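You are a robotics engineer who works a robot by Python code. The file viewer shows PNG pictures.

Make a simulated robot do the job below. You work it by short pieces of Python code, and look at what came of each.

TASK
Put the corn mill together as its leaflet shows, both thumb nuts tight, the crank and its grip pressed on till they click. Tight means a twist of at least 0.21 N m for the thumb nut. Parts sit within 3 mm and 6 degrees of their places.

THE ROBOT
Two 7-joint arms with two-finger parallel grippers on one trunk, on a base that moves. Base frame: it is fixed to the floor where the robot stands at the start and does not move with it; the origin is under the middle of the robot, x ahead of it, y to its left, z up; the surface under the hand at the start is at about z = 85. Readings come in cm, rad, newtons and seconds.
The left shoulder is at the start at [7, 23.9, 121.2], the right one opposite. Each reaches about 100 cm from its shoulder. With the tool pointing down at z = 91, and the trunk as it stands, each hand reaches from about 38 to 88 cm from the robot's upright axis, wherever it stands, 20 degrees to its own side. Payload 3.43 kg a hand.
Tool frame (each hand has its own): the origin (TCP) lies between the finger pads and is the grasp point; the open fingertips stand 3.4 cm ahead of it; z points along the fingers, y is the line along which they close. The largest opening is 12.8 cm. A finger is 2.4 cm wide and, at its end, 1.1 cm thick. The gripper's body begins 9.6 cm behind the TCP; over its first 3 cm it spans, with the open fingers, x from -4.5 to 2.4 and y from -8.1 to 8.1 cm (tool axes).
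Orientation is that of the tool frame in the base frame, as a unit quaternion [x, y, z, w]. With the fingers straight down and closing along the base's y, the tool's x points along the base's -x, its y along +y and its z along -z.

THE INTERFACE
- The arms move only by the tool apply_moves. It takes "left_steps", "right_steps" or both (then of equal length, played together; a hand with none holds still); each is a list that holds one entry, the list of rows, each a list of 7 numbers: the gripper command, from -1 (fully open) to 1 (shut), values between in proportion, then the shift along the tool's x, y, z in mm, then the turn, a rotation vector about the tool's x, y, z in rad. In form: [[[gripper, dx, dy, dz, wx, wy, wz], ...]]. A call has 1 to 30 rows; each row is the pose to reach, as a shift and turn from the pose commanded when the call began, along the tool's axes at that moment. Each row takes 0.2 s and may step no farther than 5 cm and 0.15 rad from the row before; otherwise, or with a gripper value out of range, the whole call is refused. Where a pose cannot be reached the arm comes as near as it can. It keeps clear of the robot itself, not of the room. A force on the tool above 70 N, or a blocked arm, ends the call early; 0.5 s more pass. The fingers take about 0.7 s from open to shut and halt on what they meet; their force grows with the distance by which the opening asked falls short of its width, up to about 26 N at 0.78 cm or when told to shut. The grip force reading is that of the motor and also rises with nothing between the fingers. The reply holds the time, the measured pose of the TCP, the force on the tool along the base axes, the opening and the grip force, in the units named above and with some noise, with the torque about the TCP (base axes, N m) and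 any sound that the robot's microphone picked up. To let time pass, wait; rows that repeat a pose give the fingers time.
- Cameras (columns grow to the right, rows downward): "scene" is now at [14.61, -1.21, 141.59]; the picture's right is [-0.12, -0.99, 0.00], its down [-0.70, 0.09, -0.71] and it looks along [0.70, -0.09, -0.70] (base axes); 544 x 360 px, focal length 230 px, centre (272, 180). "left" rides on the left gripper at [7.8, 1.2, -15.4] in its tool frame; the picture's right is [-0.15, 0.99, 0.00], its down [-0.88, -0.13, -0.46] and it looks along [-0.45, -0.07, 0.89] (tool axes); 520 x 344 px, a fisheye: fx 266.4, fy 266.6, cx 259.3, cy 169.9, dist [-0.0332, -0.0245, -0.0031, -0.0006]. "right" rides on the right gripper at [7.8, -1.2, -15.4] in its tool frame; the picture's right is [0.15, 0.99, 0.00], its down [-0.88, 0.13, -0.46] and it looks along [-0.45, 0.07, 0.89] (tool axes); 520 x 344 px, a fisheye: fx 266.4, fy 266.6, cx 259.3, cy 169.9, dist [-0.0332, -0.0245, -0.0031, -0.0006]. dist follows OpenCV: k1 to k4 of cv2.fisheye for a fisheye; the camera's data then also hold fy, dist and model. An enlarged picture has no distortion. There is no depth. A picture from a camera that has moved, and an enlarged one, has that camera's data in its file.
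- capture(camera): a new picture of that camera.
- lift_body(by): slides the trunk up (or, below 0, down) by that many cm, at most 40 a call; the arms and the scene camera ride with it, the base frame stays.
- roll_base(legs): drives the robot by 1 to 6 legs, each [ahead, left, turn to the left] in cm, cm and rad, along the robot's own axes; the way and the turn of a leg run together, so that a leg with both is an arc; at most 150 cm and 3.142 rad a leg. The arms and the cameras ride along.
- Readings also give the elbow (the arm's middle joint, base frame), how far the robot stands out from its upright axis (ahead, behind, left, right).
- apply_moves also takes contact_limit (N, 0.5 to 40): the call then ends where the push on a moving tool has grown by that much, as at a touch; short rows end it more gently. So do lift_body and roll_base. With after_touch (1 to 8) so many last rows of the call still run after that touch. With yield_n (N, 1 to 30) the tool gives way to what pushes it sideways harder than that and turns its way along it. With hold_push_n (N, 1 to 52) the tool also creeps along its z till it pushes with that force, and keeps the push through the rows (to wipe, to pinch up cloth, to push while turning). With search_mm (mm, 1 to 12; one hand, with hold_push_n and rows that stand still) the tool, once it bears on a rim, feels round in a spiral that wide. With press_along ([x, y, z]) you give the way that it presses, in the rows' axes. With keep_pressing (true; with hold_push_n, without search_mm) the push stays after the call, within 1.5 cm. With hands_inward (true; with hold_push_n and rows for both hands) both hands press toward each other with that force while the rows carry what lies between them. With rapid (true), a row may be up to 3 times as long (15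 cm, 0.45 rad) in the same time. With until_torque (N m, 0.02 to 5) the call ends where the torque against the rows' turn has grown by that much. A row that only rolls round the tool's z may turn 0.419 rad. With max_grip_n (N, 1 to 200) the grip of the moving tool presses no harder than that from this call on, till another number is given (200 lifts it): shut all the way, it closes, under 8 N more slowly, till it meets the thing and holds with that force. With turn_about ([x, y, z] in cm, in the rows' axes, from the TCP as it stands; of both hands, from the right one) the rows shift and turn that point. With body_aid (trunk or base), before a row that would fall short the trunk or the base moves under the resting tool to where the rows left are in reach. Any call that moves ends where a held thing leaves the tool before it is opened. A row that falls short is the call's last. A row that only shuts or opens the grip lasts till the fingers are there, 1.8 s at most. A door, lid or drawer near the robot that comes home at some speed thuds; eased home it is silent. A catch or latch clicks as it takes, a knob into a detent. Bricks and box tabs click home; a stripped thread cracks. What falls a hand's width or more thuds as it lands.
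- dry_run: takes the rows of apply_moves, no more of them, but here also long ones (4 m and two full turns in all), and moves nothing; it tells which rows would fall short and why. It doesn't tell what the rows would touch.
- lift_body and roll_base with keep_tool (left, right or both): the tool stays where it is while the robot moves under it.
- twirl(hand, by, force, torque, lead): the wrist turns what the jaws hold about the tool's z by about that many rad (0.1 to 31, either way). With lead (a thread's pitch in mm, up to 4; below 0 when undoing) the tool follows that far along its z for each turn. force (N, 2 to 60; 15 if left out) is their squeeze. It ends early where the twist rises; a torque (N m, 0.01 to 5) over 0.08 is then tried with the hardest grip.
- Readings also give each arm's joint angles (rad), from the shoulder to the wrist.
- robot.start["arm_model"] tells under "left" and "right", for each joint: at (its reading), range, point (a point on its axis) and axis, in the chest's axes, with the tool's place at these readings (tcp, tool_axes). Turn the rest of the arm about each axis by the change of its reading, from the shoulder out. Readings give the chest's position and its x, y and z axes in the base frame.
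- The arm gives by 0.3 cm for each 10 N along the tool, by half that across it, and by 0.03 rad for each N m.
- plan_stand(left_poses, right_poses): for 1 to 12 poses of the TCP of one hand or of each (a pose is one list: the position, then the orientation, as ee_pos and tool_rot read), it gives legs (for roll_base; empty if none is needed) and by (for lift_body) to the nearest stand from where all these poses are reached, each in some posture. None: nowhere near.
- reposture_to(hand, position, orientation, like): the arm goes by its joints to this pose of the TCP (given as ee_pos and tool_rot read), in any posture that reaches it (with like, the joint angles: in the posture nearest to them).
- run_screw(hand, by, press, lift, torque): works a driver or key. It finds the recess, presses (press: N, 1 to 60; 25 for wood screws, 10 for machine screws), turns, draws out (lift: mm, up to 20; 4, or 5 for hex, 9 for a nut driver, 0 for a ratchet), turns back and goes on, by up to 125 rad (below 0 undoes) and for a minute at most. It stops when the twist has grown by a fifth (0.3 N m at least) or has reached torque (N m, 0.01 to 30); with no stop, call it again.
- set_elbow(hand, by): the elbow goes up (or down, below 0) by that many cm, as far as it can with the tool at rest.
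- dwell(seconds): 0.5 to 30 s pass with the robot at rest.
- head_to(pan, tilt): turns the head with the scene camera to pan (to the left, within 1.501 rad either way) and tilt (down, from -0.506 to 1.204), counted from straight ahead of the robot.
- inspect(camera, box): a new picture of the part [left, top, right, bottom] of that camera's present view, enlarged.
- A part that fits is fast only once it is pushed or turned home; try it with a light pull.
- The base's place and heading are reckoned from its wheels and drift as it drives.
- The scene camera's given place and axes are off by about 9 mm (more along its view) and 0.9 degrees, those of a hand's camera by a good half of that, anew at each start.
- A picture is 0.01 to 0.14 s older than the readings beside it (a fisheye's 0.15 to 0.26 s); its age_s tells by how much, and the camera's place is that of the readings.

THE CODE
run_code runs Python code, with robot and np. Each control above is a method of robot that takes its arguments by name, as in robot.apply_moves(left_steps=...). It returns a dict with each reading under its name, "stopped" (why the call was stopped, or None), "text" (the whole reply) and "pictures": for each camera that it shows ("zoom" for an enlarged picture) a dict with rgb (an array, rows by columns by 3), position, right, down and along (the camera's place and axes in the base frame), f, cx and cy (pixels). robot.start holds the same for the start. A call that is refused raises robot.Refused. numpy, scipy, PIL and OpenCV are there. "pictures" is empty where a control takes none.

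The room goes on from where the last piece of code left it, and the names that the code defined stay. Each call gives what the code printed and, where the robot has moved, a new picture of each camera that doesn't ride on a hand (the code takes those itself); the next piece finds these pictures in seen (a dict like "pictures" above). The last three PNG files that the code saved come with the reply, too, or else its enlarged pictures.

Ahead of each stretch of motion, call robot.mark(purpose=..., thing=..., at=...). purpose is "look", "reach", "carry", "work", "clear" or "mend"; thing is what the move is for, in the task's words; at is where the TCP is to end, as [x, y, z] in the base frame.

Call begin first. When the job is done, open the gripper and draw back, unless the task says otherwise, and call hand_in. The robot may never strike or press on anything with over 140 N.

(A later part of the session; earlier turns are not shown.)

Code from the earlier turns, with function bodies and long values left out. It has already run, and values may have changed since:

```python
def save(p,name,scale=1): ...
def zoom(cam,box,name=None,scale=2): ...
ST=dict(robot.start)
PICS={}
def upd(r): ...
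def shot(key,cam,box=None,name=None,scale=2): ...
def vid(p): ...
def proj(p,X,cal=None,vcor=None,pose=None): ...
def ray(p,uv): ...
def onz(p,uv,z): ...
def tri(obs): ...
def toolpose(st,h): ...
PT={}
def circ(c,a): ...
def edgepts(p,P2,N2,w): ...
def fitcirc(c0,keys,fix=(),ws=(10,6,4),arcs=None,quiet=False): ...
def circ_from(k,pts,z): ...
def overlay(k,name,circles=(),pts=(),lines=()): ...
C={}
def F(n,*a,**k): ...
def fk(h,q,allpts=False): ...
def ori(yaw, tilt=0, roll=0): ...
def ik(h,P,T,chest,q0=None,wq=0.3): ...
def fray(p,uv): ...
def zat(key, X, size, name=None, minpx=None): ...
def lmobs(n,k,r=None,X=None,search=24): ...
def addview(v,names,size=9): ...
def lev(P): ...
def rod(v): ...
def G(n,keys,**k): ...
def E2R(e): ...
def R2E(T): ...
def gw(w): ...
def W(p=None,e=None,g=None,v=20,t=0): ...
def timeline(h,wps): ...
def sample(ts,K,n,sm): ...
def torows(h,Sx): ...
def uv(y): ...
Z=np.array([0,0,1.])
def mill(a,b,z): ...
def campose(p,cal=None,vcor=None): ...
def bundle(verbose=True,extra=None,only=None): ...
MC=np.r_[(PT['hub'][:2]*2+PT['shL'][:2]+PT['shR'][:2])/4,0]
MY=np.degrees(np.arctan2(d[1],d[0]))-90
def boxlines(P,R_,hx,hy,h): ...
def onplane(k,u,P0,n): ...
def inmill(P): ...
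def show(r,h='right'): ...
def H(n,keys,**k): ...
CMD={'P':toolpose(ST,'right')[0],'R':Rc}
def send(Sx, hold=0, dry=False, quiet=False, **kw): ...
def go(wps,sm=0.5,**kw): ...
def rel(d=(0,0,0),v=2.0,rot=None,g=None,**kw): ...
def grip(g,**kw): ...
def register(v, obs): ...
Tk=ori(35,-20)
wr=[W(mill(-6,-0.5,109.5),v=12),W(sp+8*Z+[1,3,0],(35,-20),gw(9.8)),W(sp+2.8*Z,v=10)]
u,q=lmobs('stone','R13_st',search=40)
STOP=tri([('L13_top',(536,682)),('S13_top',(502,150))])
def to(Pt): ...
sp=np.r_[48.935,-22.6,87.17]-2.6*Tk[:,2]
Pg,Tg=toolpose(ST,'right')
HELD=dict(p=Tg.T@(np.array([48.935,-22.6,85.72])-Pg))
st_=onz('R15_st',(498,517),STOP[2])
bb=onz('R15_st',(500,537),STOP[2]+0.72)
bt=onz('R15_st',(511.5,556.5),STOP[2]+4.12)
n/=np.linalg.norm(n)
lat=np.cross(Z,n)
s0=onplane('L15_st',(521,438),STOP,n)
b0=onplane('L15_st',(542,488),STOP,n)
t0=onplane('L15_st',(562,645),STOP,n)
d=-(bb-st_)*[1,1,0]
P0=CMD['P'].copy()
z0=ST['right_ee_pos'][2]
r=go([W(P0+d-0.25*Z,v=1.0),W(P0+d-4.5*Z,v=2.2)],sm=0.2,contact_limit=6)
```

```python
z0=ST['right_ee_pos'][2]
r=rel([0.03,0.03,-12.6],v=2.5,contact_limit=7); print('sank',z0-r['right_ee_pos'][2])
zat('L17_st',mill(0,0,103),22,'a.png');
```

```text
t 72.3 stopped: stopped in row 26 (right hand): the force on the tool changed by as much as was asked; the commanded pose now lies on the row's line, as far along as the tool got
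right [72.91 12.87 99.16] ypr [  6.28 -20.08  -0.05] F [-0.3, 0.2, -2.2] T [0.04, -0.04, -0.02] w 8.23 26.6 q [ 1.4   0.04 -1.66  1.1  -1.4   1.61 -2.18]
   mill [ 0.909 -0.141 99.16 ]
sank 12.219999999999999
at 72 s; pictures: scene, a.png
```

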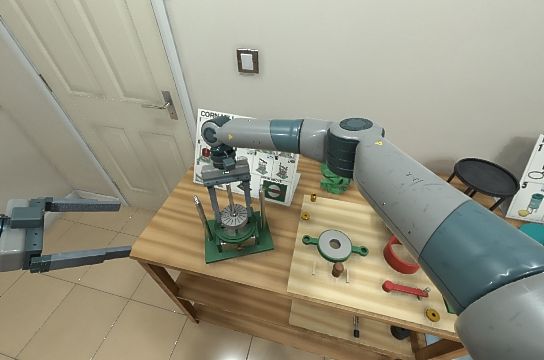

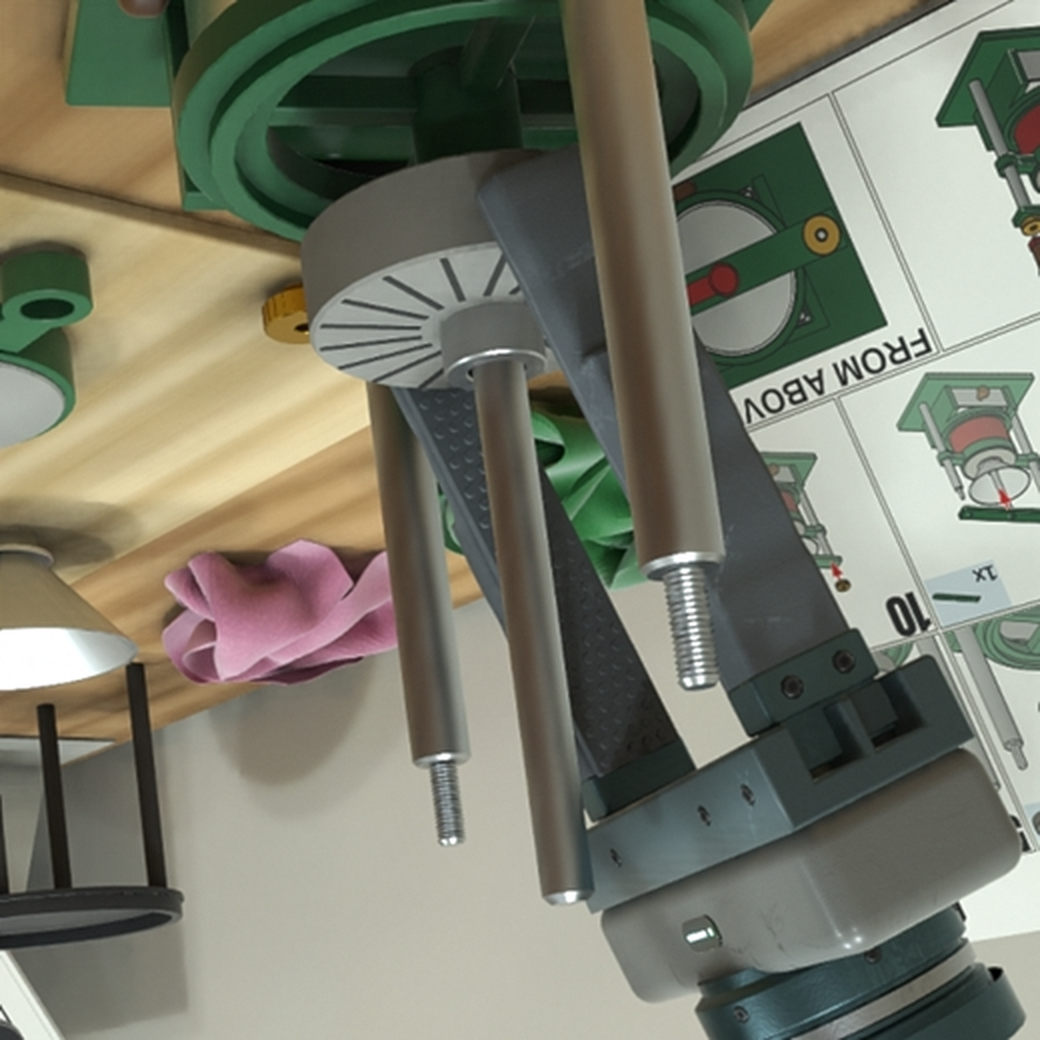

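```python
def ray(p,u):
    if isinstance(p,str): p=PICS[p]
    if p.get('model')=='fisheye': return fray(p,u)
    Cc,M=campose(p); d=M@np.array([(u[0]/2-p['cx'])/p['f'],(u[1]/2-p['cy'])/p['f'],1.])
    return Cc,d/np.linalg.norm(d)
lt=tri([('S0_full',(551,145)),('L3_full',(621,372)),('S1_full',(550,221))]); lb=tri([('S0_full',(530,317)),('R3_full',(787,358))]); print('leaflet edge',lb,lt)
wp=np.r_[PT['worm'][:2],90.3]
assert (lb+(lt-lb)*(99.5-lb[2])/(lt[2]-lb[2]))[0]>87
robot.mark(purpose='clear',thing='lower stone',at=list(map(float,CMD['P']+17.5*Z)))
grip(gw(9.6))
robot.mark(purpose='reach',thing='worm',at=list(map(float,wp)))
P0=CMD['P'].copy()
wr=[W(P0+3*Z,v=8),W(P0+19*Z),W([76,-6,116],(MY,-5),gw(5)),W(wp+[-1,-0.5,10],(MY,0),gw(4.2)),W(wp+3*Z,v=10)]
go(wr,dry=True); go(wr)
zat('R18_w',PT['worm'],9,'a.png'); zat('S18_m',mill(0,0,104),12,'b.png'); zat('L18_m',mill(0,0,104),18,'c.png')
u,q=lmobs('worm','R18_w',search=40); wt=onz('R18_w',u,PT['worm'][2]); print(u,q,wt,PT['worm'])
```

```text
leaflet edge [81.784 -7.422 86.154] [ 95.781 -13.135 111.678]
t 72.8 stopped: None
right [72.78 12.89 99.18] ypr [  6.28 -20.08  -0.05] F [0.4, -0.1, 0.5] T [0.03, 0.0, 0.05] w 9.61 0.0 q [ 1.4   0.04 -1.66  1.11 -1.4   1.61 -2.18]
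{'right_mean force': [0.72, 0.27, -0.75]}
   mill [ 0.782 -0.108 99.18 ]
22 rows: every row is in reach
   err [ 0.086 -0.003 -0.08 ]
t 77.7 stopped: None
right [ 84.06 -16.59  93.22] ypr [ 6.31 -0.34  0.02] F [0.3, 0.1, 0.1] T [0.01, -0.02, 0.0] w 4.21 0.1 q [ 1.33  0.55 -1.64  1.25 -1.7   1.33 -2.54]
   mill [  8.879 -30.616  93.22 ]
[523.004 547.244] 0.7833333333333333 [ 84.075 -16.549  88.728] [ 83.974 -16.587  88.728]
at 78 s; pictures: scene, a.png, b.png, c.png
```

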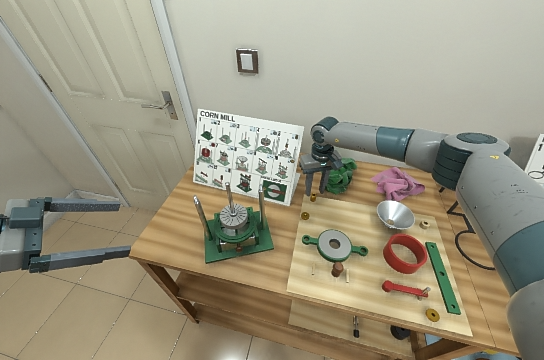

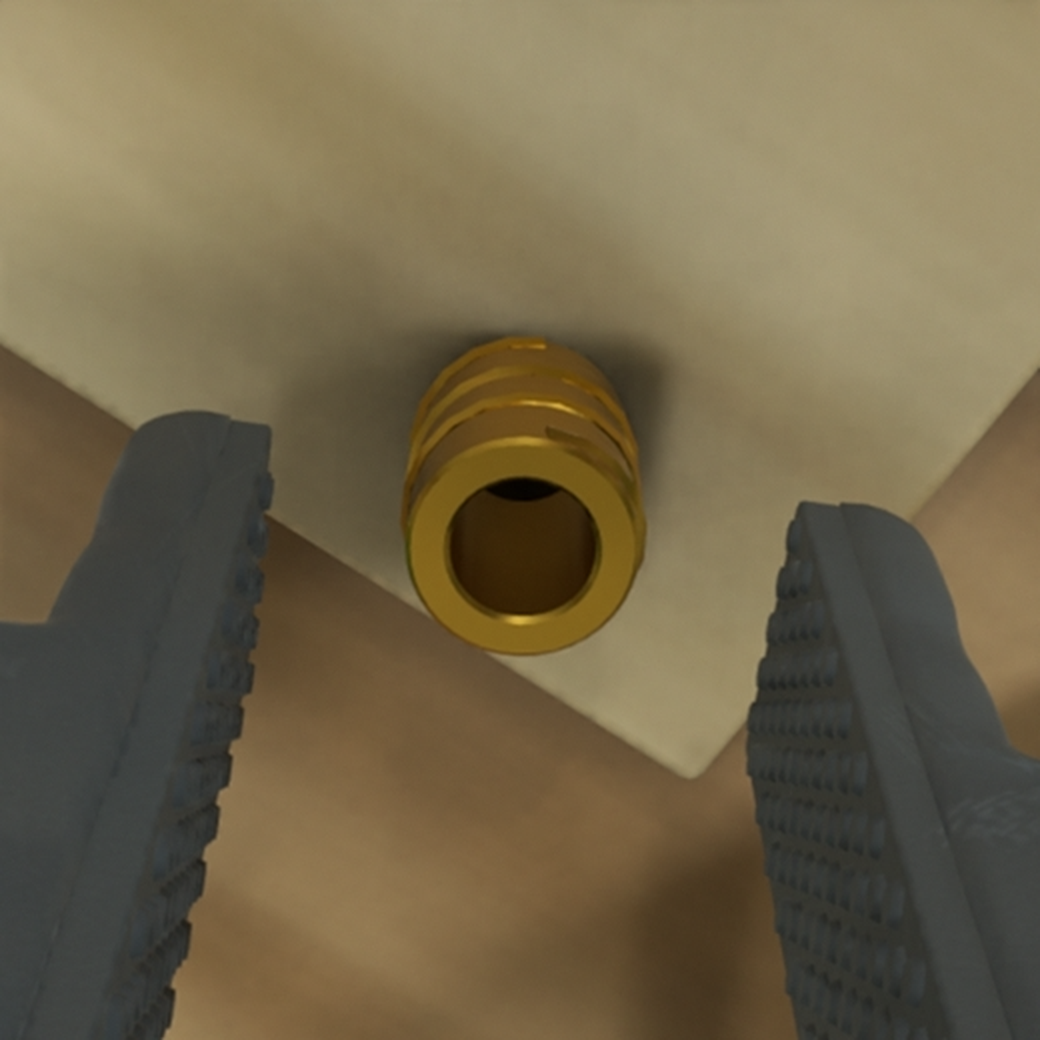

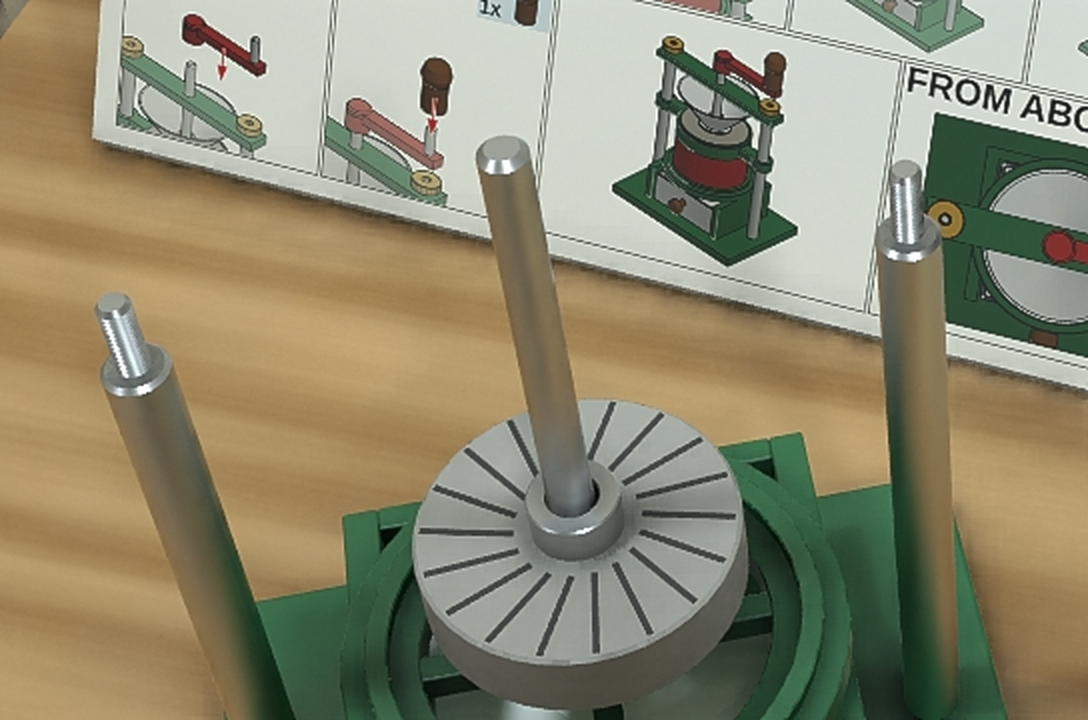

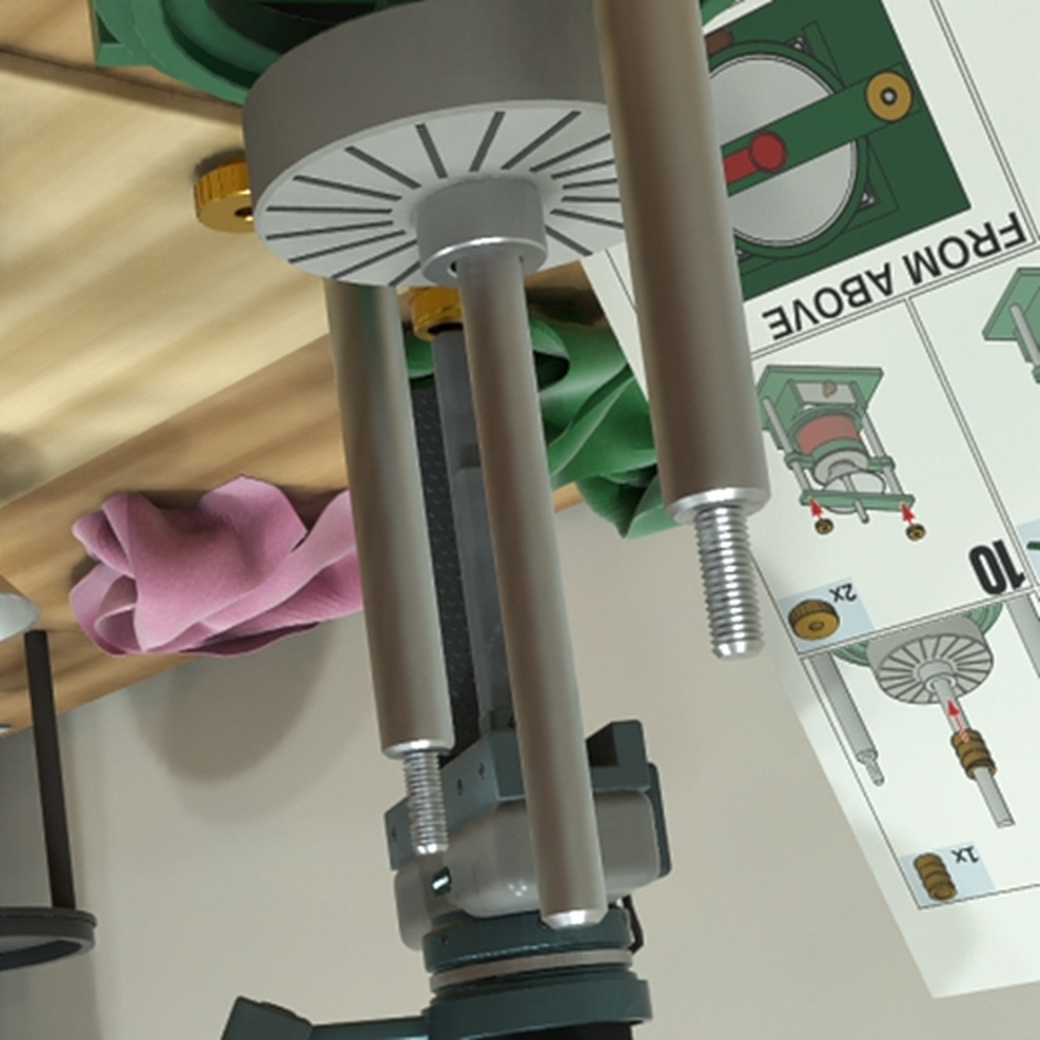

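```python
go([W(to(np.r_[wt[:2],90.15]),v=6)],sm=0.3)
r=grip(1.0); Pg,Tg=toolpose(ST,'right')
HELD=dict(p=np.array([0,0,Pg[2]-85.72]))
if 1.9<r['right_gripper_width']<2.4:
    T2=ori(MY,0); Pt=STOP+0.6*Z-T2@HELD['p']
    robot.mark(purpose='carry',thing='worm',at=list(map(float,mill(0,0,98.6)-T2@HELD['p'])))
    go([W(CMD['P']+[-0.5,0,4],v=10),W([77,-7,Pt[2]+0.5]),W(Pt-1*uv(MY+90)+1.6*Z,v=16),W(Pt,v=5)])
    zat('L19_w',STOP+1*Z,9,'a.png'); zat('R19_w',STOP+2*Z,8,'b.png'); zat('S19_w',STOP,10,'c.png')
```

```text
err [-0.093  0.168  0.032]
t 79.6 stopped: None
right [ 83.93 -16.38  90.23] ypr [ 6.31 -0.23  0.01] F [-0.1, 0.3, -0.1] T [0.04, 0.0, 0.01] w 4.21 0.0 q [ 1.3   0.53 -1.66  1.2  -1.71  1.27 -2.55]
   mill [  8.772 -30.393  90.23 ]
t 80.2 stopped: None
right [ 84.1  -16.39  90.17] ypr [ 6.31 -0.24 -0.1 ] F [-0.1, -0.2, 0.5] T [-0.04, -0.02, 0.01] w 2.03 25.8 q [ 1.3   0.53 -1.67  1.19 -1.71  1.27 -2.55]
{'right_mean force': [0.24, 0.03, 0.1]}
   mill [  8.94  -30.421  90.17 ]
   err [ 0.039  0.005 -0.006]
t 84.4 stopped: None
right [ 71.99  12.89 116.24] ypr [ 6.31 -0.34  0.13] F [-0.3, 0.5, -0.3] T [0.02, 0.02, 0.02] w 2.03 26.5 q [ 1.65  0.17 -1.54  1.56 -1.49  1.61 -1.86]
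   mill [ -0.003  -0.024 116.24 ]
at 84 s; pictures: scene, a.png, b.png, c.png
```

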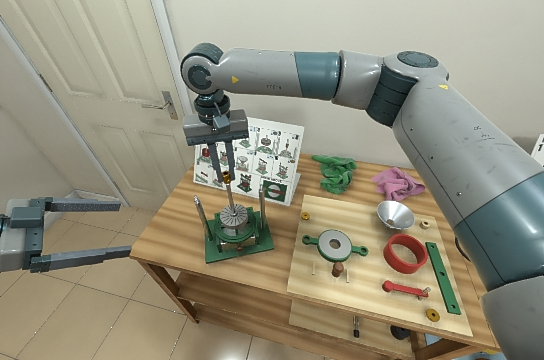

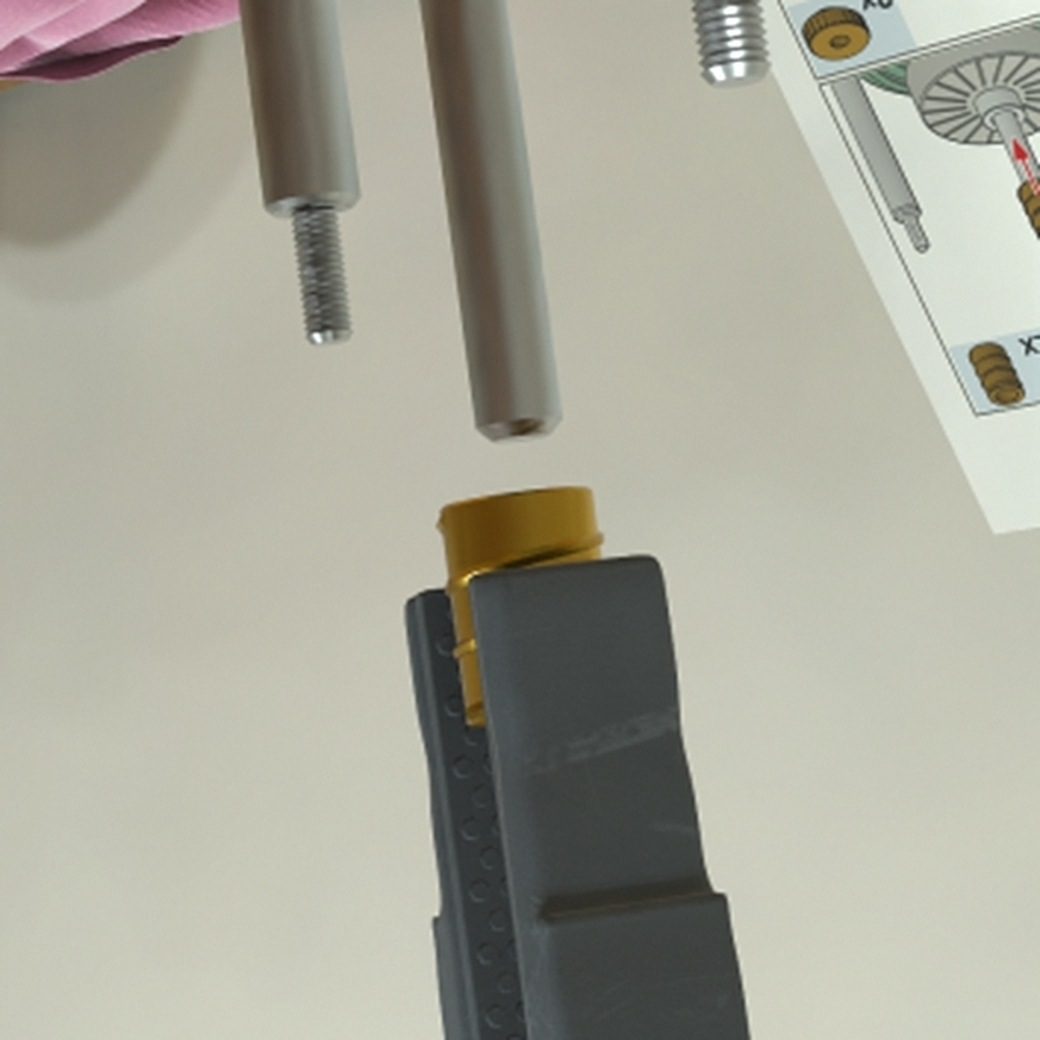

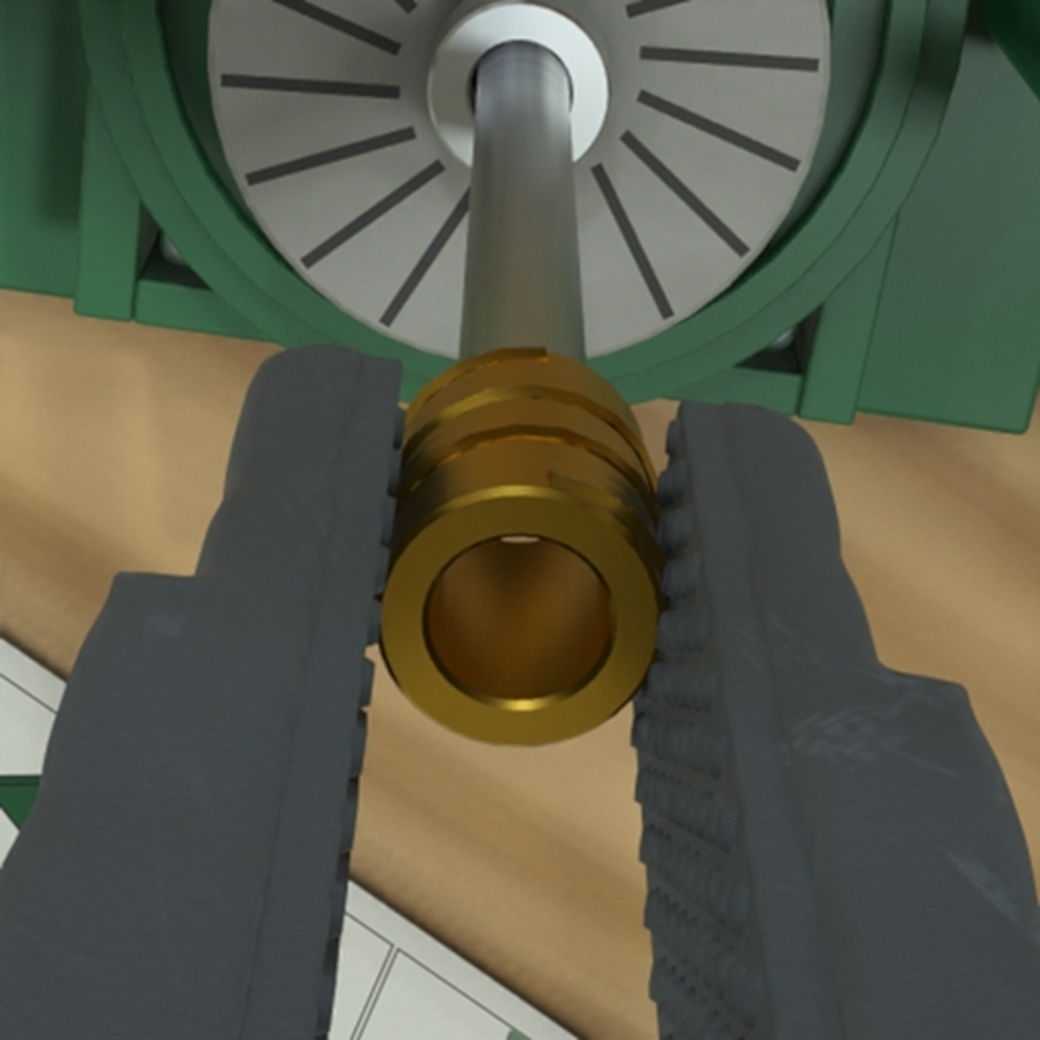

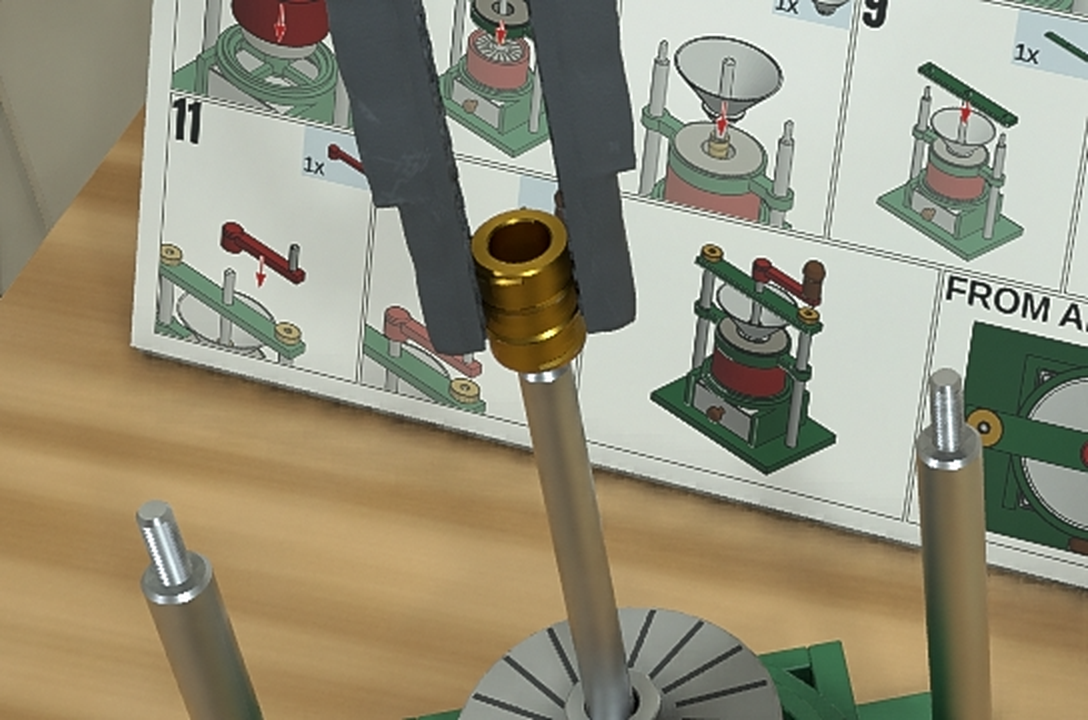

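```python
def latoff(items,X0):
    # items: (key, uv of the fixed point X0, uv of the held point); gives held - fixed in x, y
    A=[];b=[]
    for k,u0,u1 in items:
        n=np.r_[(X0-campose(PICS[k])[0])[:2],0]; n/=np.linalg.norm(n); lat=np.cross(Z,n)
        d=onplane(k,u1,X0,n)-onplane(k,u0,X0,n); A.append(lat[:2]); b.append(d@lat); print('  ',k,'lat %.3f dz %.2f'%(d@lat,d[2]))
    return np.r_[np.linalg.lstsq(np.array(A),np.array(b),rcond=None)[0],0]
d=-latoff([('L19_w',(520.5,437),(516.5,499)),('S19_w',(543.5,363),(519.5,242))],STOP); print(d)
P0=CMD['P'].copy(); z0=ST['right_ee_pos'][2]
r=go([W(P0+d-0.3*Z,v=1.0),W(P0+d-3*Z,v=2.2)],sm=0.2,contact_limit=5); print('sank',z0-r['right_ee_pos'][2])
if not r['stopped']:
    r=rel([0,0,-10.9],v=2.5,contact_limit=6); print('sank',z0-r['right_ee_pos'][2])
zat('L20_w',mill(0,0,105),20,'a.png'); zat('S20_w',mill(0,0,100),10,'b.png');
```

```text
L19_w lat -0.165 dz 0.83
   S19_w lat 0.007 dz 3.67
[ 0.173  0.018 -0.   ]
   err [ 0.07  -0.025  0.046]
t 86.5 stopped: None
right [ 72.21  12.88 113.29] ypr [ 6.19 -0.34  0.13] F [0.5, -0.7, -1.1] T [0.03, -0.02, -0.01] w 2.03 25.5 q [ 1.61  0.17 -1.57  1.56 -1.53  1.58 -1.86]
   mill [  0.214  -0.057 113.29 ]
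sank 2.9499999999999886
t 91.5 stopped: stopped in row 22 (right hand): the force on the tool changed by as much as was asked; the commanded pose now lies on the row's line, as far along as the tool got
right [ 72.12  12.88 103.11] ypr [ 6.31 -0.34  0.13] F [-0.3, 0.1, -0.1] T [0.0, 0.02, -0.02] w 2.03 26.2 q [ 1.48  0.17 -1.65  1.54 -1.66  1.47 -1.86]
   mill [  0.125  -0.048 103.11 ]
sank 13.129999999999995
at 92 s; pictures: scene, a.png, b.png
```

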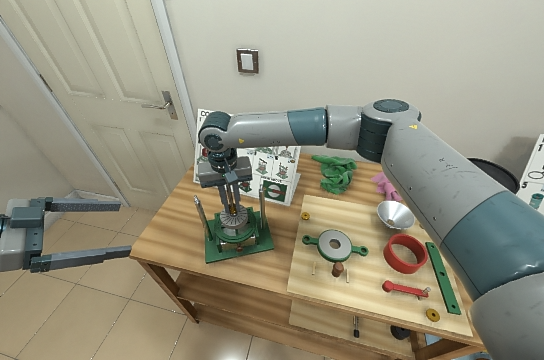

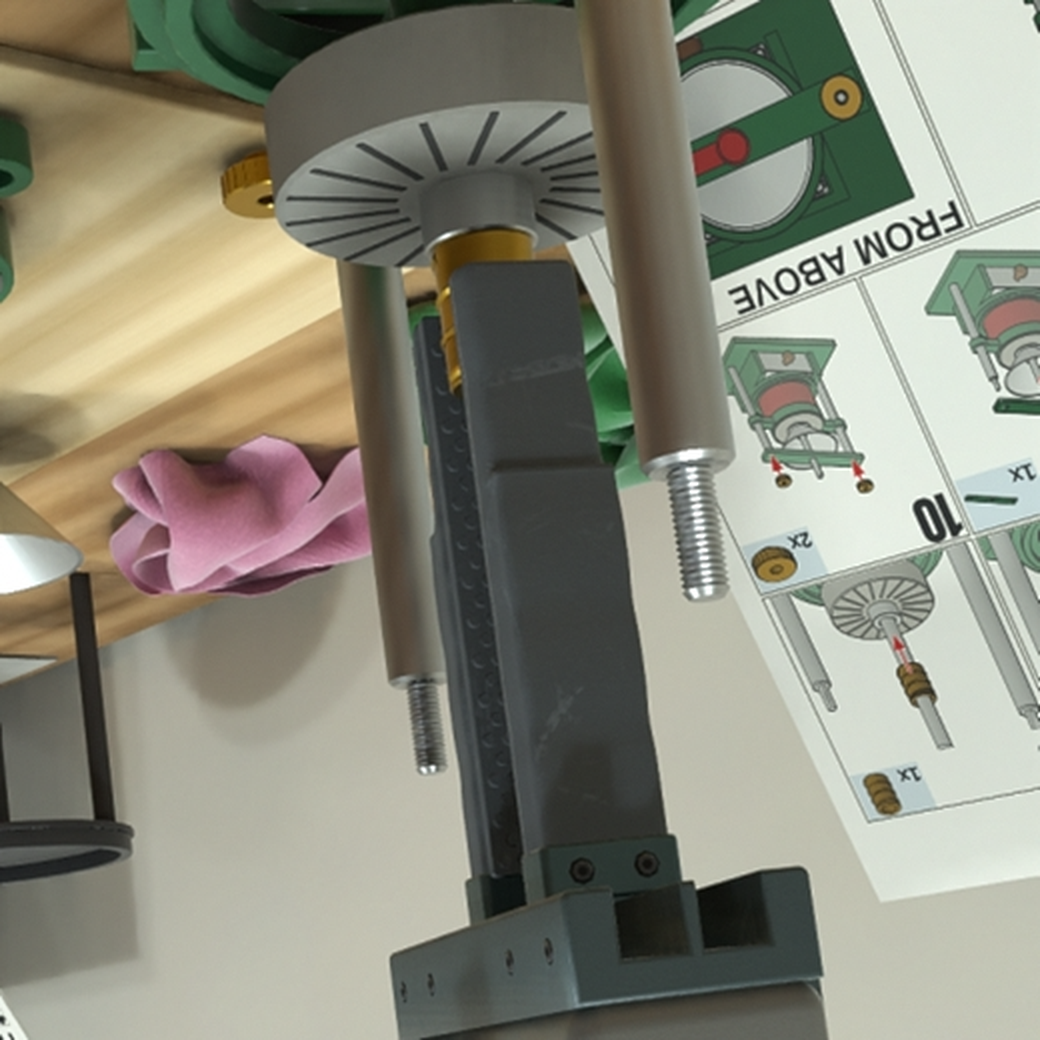

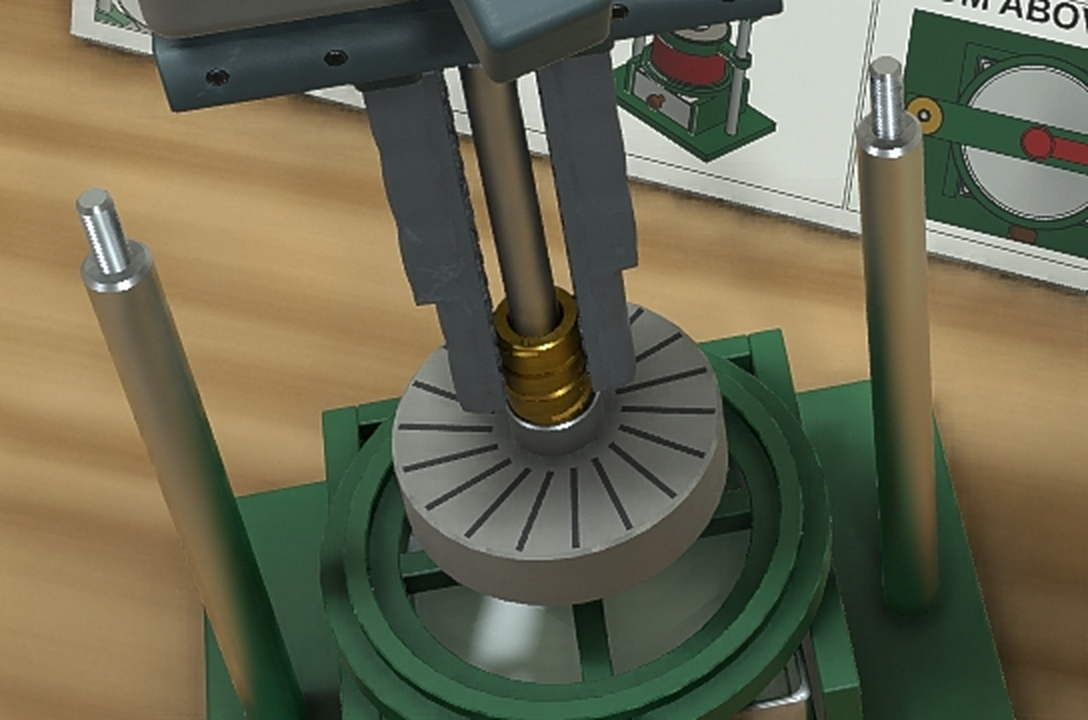

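```python
cas=F('casO',C['casO']+[.1,.17,.13,0],['S0_right','R0_bar','S2_cas'],ws=(5,3))
Tk=ori(-5,-20); cp=np.r_[cas[:2],89.6]-2.6*Tk[:,2]
robot.mark(purpose='clear',thing='worm',at=list(map(float,mill(-6,0,105.5))))
grip(gw(4.5))
robot.mark(purpose='reach',thing='casing',at=list(map(float,cp)))
wr=[W(mill(-7,-0.3,105.5),v=12),W([60,-10,104],(0,-10),-1.0),W(cp+8*Z+[0,2,0],(-5,-20)),W(cp+3.6*Z,v=10)]
go(wr,dry=True); go(wr)
zat('R21_c',cas,15,'a.png')
c=fitcirc(cas,['R21_c'],fix=(2,3),ws=(16,8,4,3)); ci=fitcirc([*c[:3],4.72],['R21_c'],fix=(2,),ws=(6,4,3))
F('seatI',C['seatI']+[-.07,.13,.22,0],['L0_ring','S0_base','L1_mill','S2_mill'],ws=(5,3));
```

```text
casO circle [ 57.294 -38.481  90.891   5.403] med res 0.39 inl 191 / 204
t 92.1 stopped: None
right [ 72.13  12.9  103.09] ypr [ 6.19 -0.34  0.13] F [-0.3, 0.7, 0.4] T [-0.01, 0.03, -0.03] w 4.51 0.2 q [ 1.48  0.17 -1.65  1.54 -1.66  1.47 -1.86]
{'right_mean force': [0.05, -0.14, 0.3]}
   mill [  0.137  -0.029 103.09 ]
21 rows: every row is in reach
   err [-0.07  -0.052  0.127]
t 96.7 stopped: None
right [ 58.11 -38.61  95.77] ypr [ -5.   -20.06   0.05] F [0.3, 0.0, -0.2] T [0.02, 0.04, 0.01] w 12.72 0.0 q [ 1.33  1.19 -1.71  1.75 -1.52  1.5  -2.5 ]
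   mill [-19.256 -49.766  95.77 ]
circle [ 57.276 -38.345  90.891   5.403] med res 0.50 inl 72 / 72
circle [ 57.25  -38.324  90.891   4.725] med res 0.52 inl 61 / 72
seatI circle [71.987 12.92  93.049  5.519] med res 0.50 inl 282 / 288
at 97 s; pictures: scene, a.png
```

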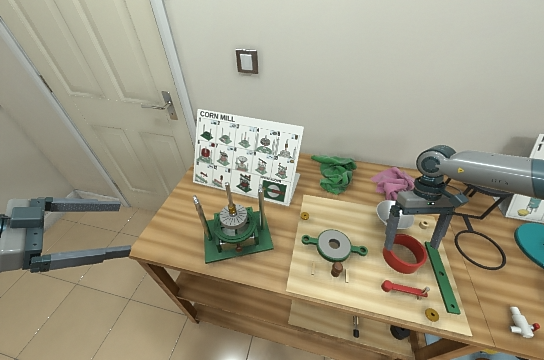

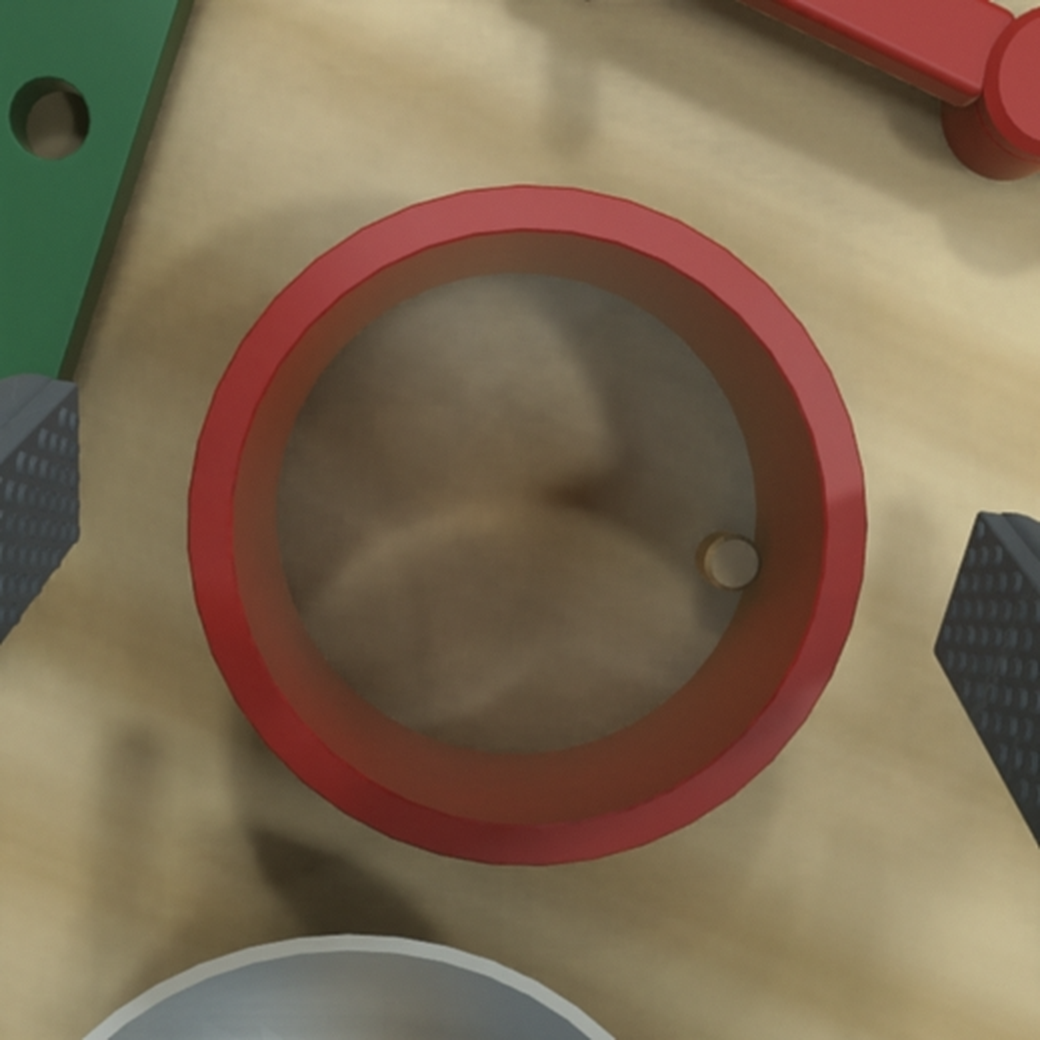

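```python
cp=np.r_[c[:2],89.6]-2.6*Tk[:,2]
go([W(to(cp),v=6)],sm=0.3)
r=grip(1.0); Pg,Tg=toolpose(ST,'right')
HELD=dict(p=Tk.T@(np.r_[c[:2],85.72]-cp)); print(HELD,Tg.T@(np.r_[c[:2],85.72]-Pg))
if 10.4<r['right_gripper_width']<11.1:
    T2=ori(MY,-20); off=-T2@HELD['p']
    robot.mark(purpose='carry',thing='casing',at=list(map(float,mill(0,0,92.55)+off)))
    go([W(CMD['P']+7.5*Z,v=12),W(mill(-9,-16,112.5)+off,(MY,-20)),W(mill(0,0,113)+off,v=16)])
    go([W(mill(0,0,98.3)+off,v=9)])
    zat('R22_c',mill(0,0,102),15,'a.png'); zat('L22_c',mill(0,0,97),16,'b.png'); zat('S22_c',mill(0,0,97),14,'c.png')
```

```text
err [ 0.006 -0.078 -0.027]
t 98.7 stopped: None
right [ 58.21 -38.47  91.94] ypr [ -5.   -20.06   0.05] F [0.2, 0.0, -0.2] T [0.02, -0.02, -0.03] w 12.72 0.0 q [ 1.29  1.16 -1.76  1.71 -1.54  1.42 -2.52]
   mill [-19.142 -49.637  91.94 ]
t 100.1 stopped: None
right [ 58.21 -38.39  91.96] ypr [ -4.88 -20.06   0.07] F [0.8, -1.5, 2.3] T [0.04, 0.16, 0.08] w 10.71 26.2 q [ 1.29  1.16 -1.76  1.71 -1.54  1.42 -2.52]
{'right_mean force': [-0.12, -0.31, 1.18]}
   mill [-19.133 -49.558  91.96 ]
{'p': array([-1.327, -0.   ,  6.246])} [-1.262 -0.042  6.182]
   err [ 0.025 -0.058 -0.033]
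t 105.8 stopped: None
right [ 72.9   12.95 119.29] ypr [  6.18 -20.07   0.05] F [-0.2, 0.2, -3.5] T [-0.02, -0.05, -0.01] w 10.71 25.9 q [ 1.68  0.06 -1.55  1.16 -1.18  1.81 -2.09]
   mill [  0.908  -0.061 119.29 ]
   err [-0.155  0.102  0.087]
t 108.3 stopped: None
right [ 72.72  13.11 104.71] ypr [  6.18 -20.07   0.05] F [0.8, 0.5, -2.5] T [0.03, -0.03, -0.03] w 10.71 25.6 q [ 1.49  0.05 -1.66  1.16 -1.31  1.64 -2.14]
   mill [  0.746   0.117 104.71 ]
at 108 s; pictures: scene, a.png, b.png, c.png
```

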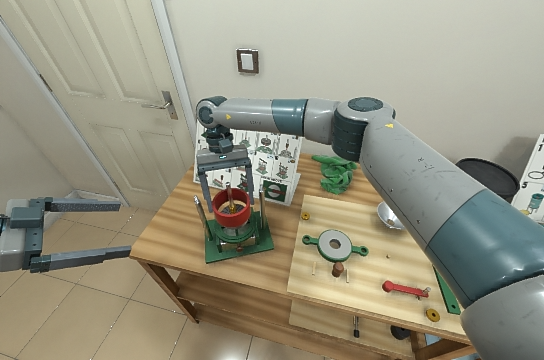

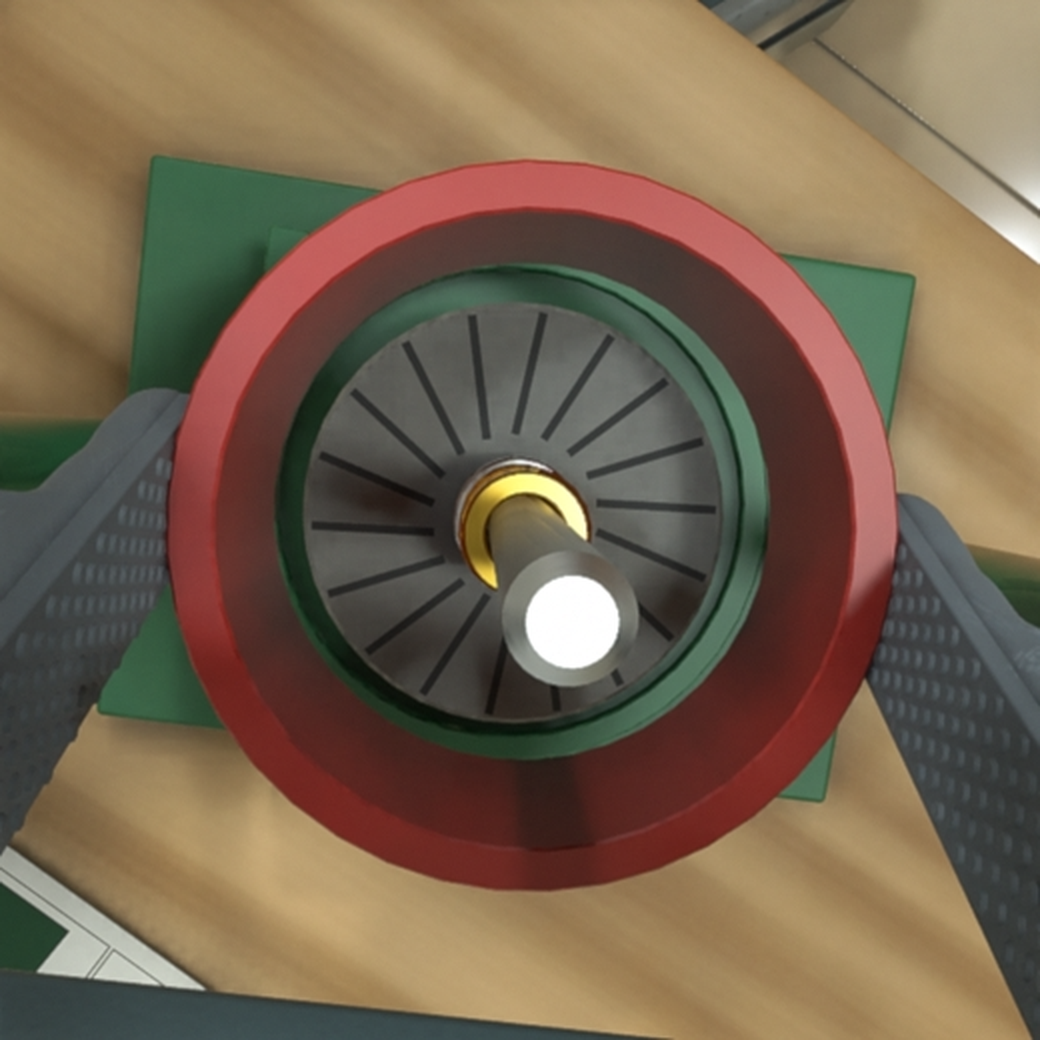

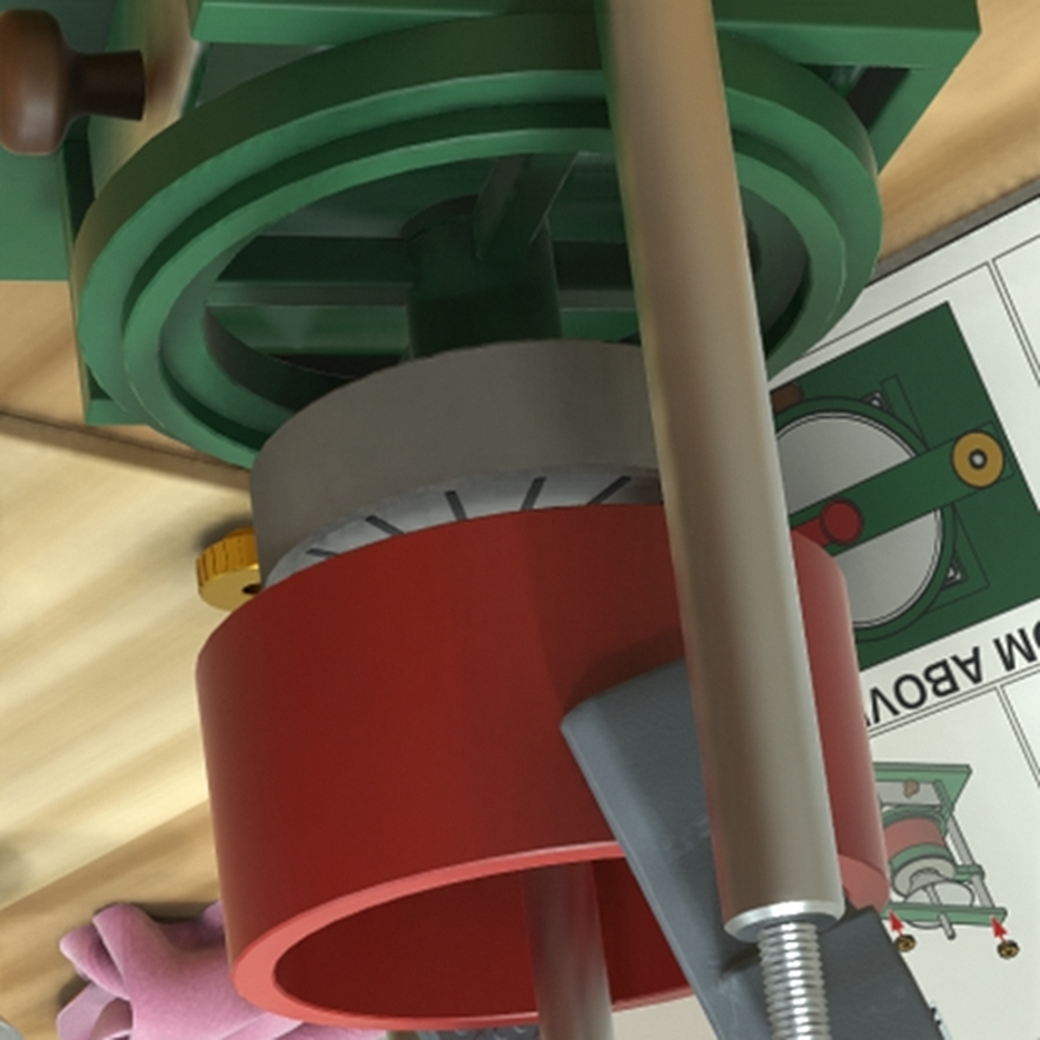

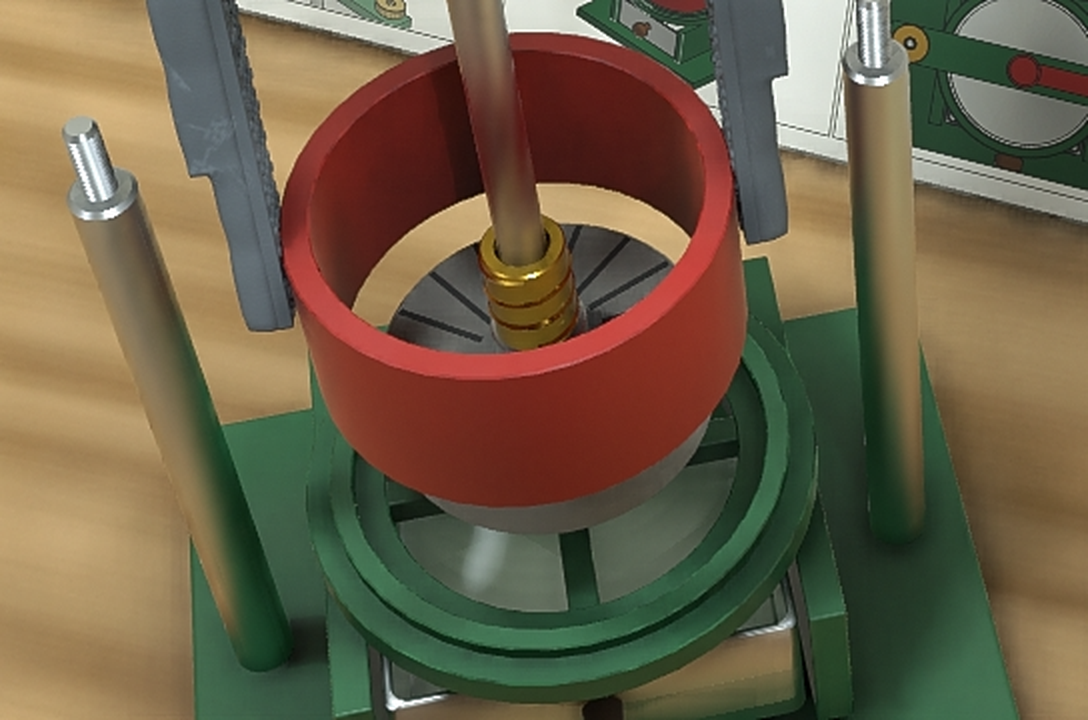

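```python
P,T=toolpose(ST,'right'); cb=P+T@HELD['p']; print(cb)
out={}
print('R'); a1=fitcirc([*cb,4.72],['R22_c'],fix=(2,),ws=(8,4,3)); a2=fitcirc([*MC[:2],97.35,4.18],['R22_c'],fix=(2,),ws=(6,4,3)); a3=fitcirc([cb[0],cb[1],cb[2]+5.17,5.4],['R22_c'],fix=(2,),ws=(8,4,3))
pl=np.array([onz('R22_c',u,86.3) for u in [(152,155),(916,274),(824,802),(97,713)]]); print('plate',pl.mean(0),'shaft',onz('R22_c',(572.5,622),111.2))
print('LS'); b1=fitcirc([*cb,5.4],['L22_c','S22_c'],fix=(3,),ws=(10,5,3),arcs={'L22_c':(110,195),'S22_c':(120,260)}); b2=fitcirc(C['seatI'],['L22_c','S22_c'],fix=(3,),ws=(8,4,3),arcs={'L22_c':(20,240),'S22_c':(100,290)}); b3=fitcirc([cb[0],cb[1],cb[2]+5.17,4.72],['L22_c','S22_c'],fix=(3,),ws=(10,5,3))
print('R off',a1[:2]-pl.mean(0)[:2],a1[:2]-a2[:2],'LS off',b1[:3]-b2[:3],b3[:3]-b2[:3])
```

```text
[71.827 13.018 98.388]
R
circle [71.905 13.044 98.388  4.736] med res 0.43 inl 66 / 72
circle [71.993 12.891 97.35   4.2  ] med res 0.04 inl 69 / 70
circle [ 71.895  13.016 103.558   5.439] med res 0.53 inl 66 / 72
plate [72.049 12.951 86.3  ] shaft [ 71.964  12.95  111.2  ]
LS
circle [72.051 13.024 98.366  5.4  ] med res 0.48 inl 104 / 128
circle [71.99  12.931 93.053  5.519] med res 0.92 inl 113 / 134
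circle [ 72.087  13.024 103.503   4.72 ] med res 0.58 inl 76 / 99
R off [-0.144  0.093] [-0.088  0.153] LS off [0.061 0.094 5.313] [ 0.097  0.093 10.45 ]
at 108 s; pictures: none, as the robot has not moved
```

```python
arc={'L22_c':(20,240),'S22_c':(100,290)}
for k,ex in(('L22_c',[(PT['shL'],(785,925))]),('S22_c',[(PT['postL'],(79,127))])):
    s_=fitcirc(C['seatI'],[k],fix=(2,3),ws=(8,4,3),arcs=arc)
    register(k[:3],[(k,C['seatI'][:3],proj(PICS[k],s_[:3]))]*2+[(k,X,u) for X,u in ex])
b1=fitcirc([*cb,5.4],['L22_c','S22_c'],fix=(),ws=(10,5,3),arcs={'L22_c':(25,195),'S22_c':(120,260)}); b3=fitcirc([cb[0],cb[1],cb[2]+5.17,4.72],['L22_c','S22_c'],fix=(),ws=(10,5,3))
print(b1[:3]-C['seatI'][:3],b3[:3]-C['seatI'][:3])
overlay('L22_c','a.png',[b1,b3,C['seatI']]); overlay('S22_c','b.png',[b1,b3,C['seatI']])
```

```text
circle [71.973 12.922 93.049  5.519] med res 0.45 inl 63 / 64
L22 reg [-0.007  0.02   0.036] [ 0.026 -0.009  0.003] res [ 0.  -0.1  0.  -0.1  0.   0.2]
circle [72.04  12.946 93.049  5.519] med res 0.48 inl 70 / 72
S22 reg [-0.015 -0.002 -0.023] [-0.029  0.013  0.016] res [ 0.  -0.1  0.  -0.1 -0.   0.2]
circle [71.978 13.003 98.445  5.426] med res 0.43 inl 100 / 118
circle [ 71.992  12.998 103.542   4.716] med res 0.52 inl 77 / 97
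[-0.009  0.083  5.397] [ 0.005  0.078 10.494]
at 108 s; pictures: a.png, b.png
```

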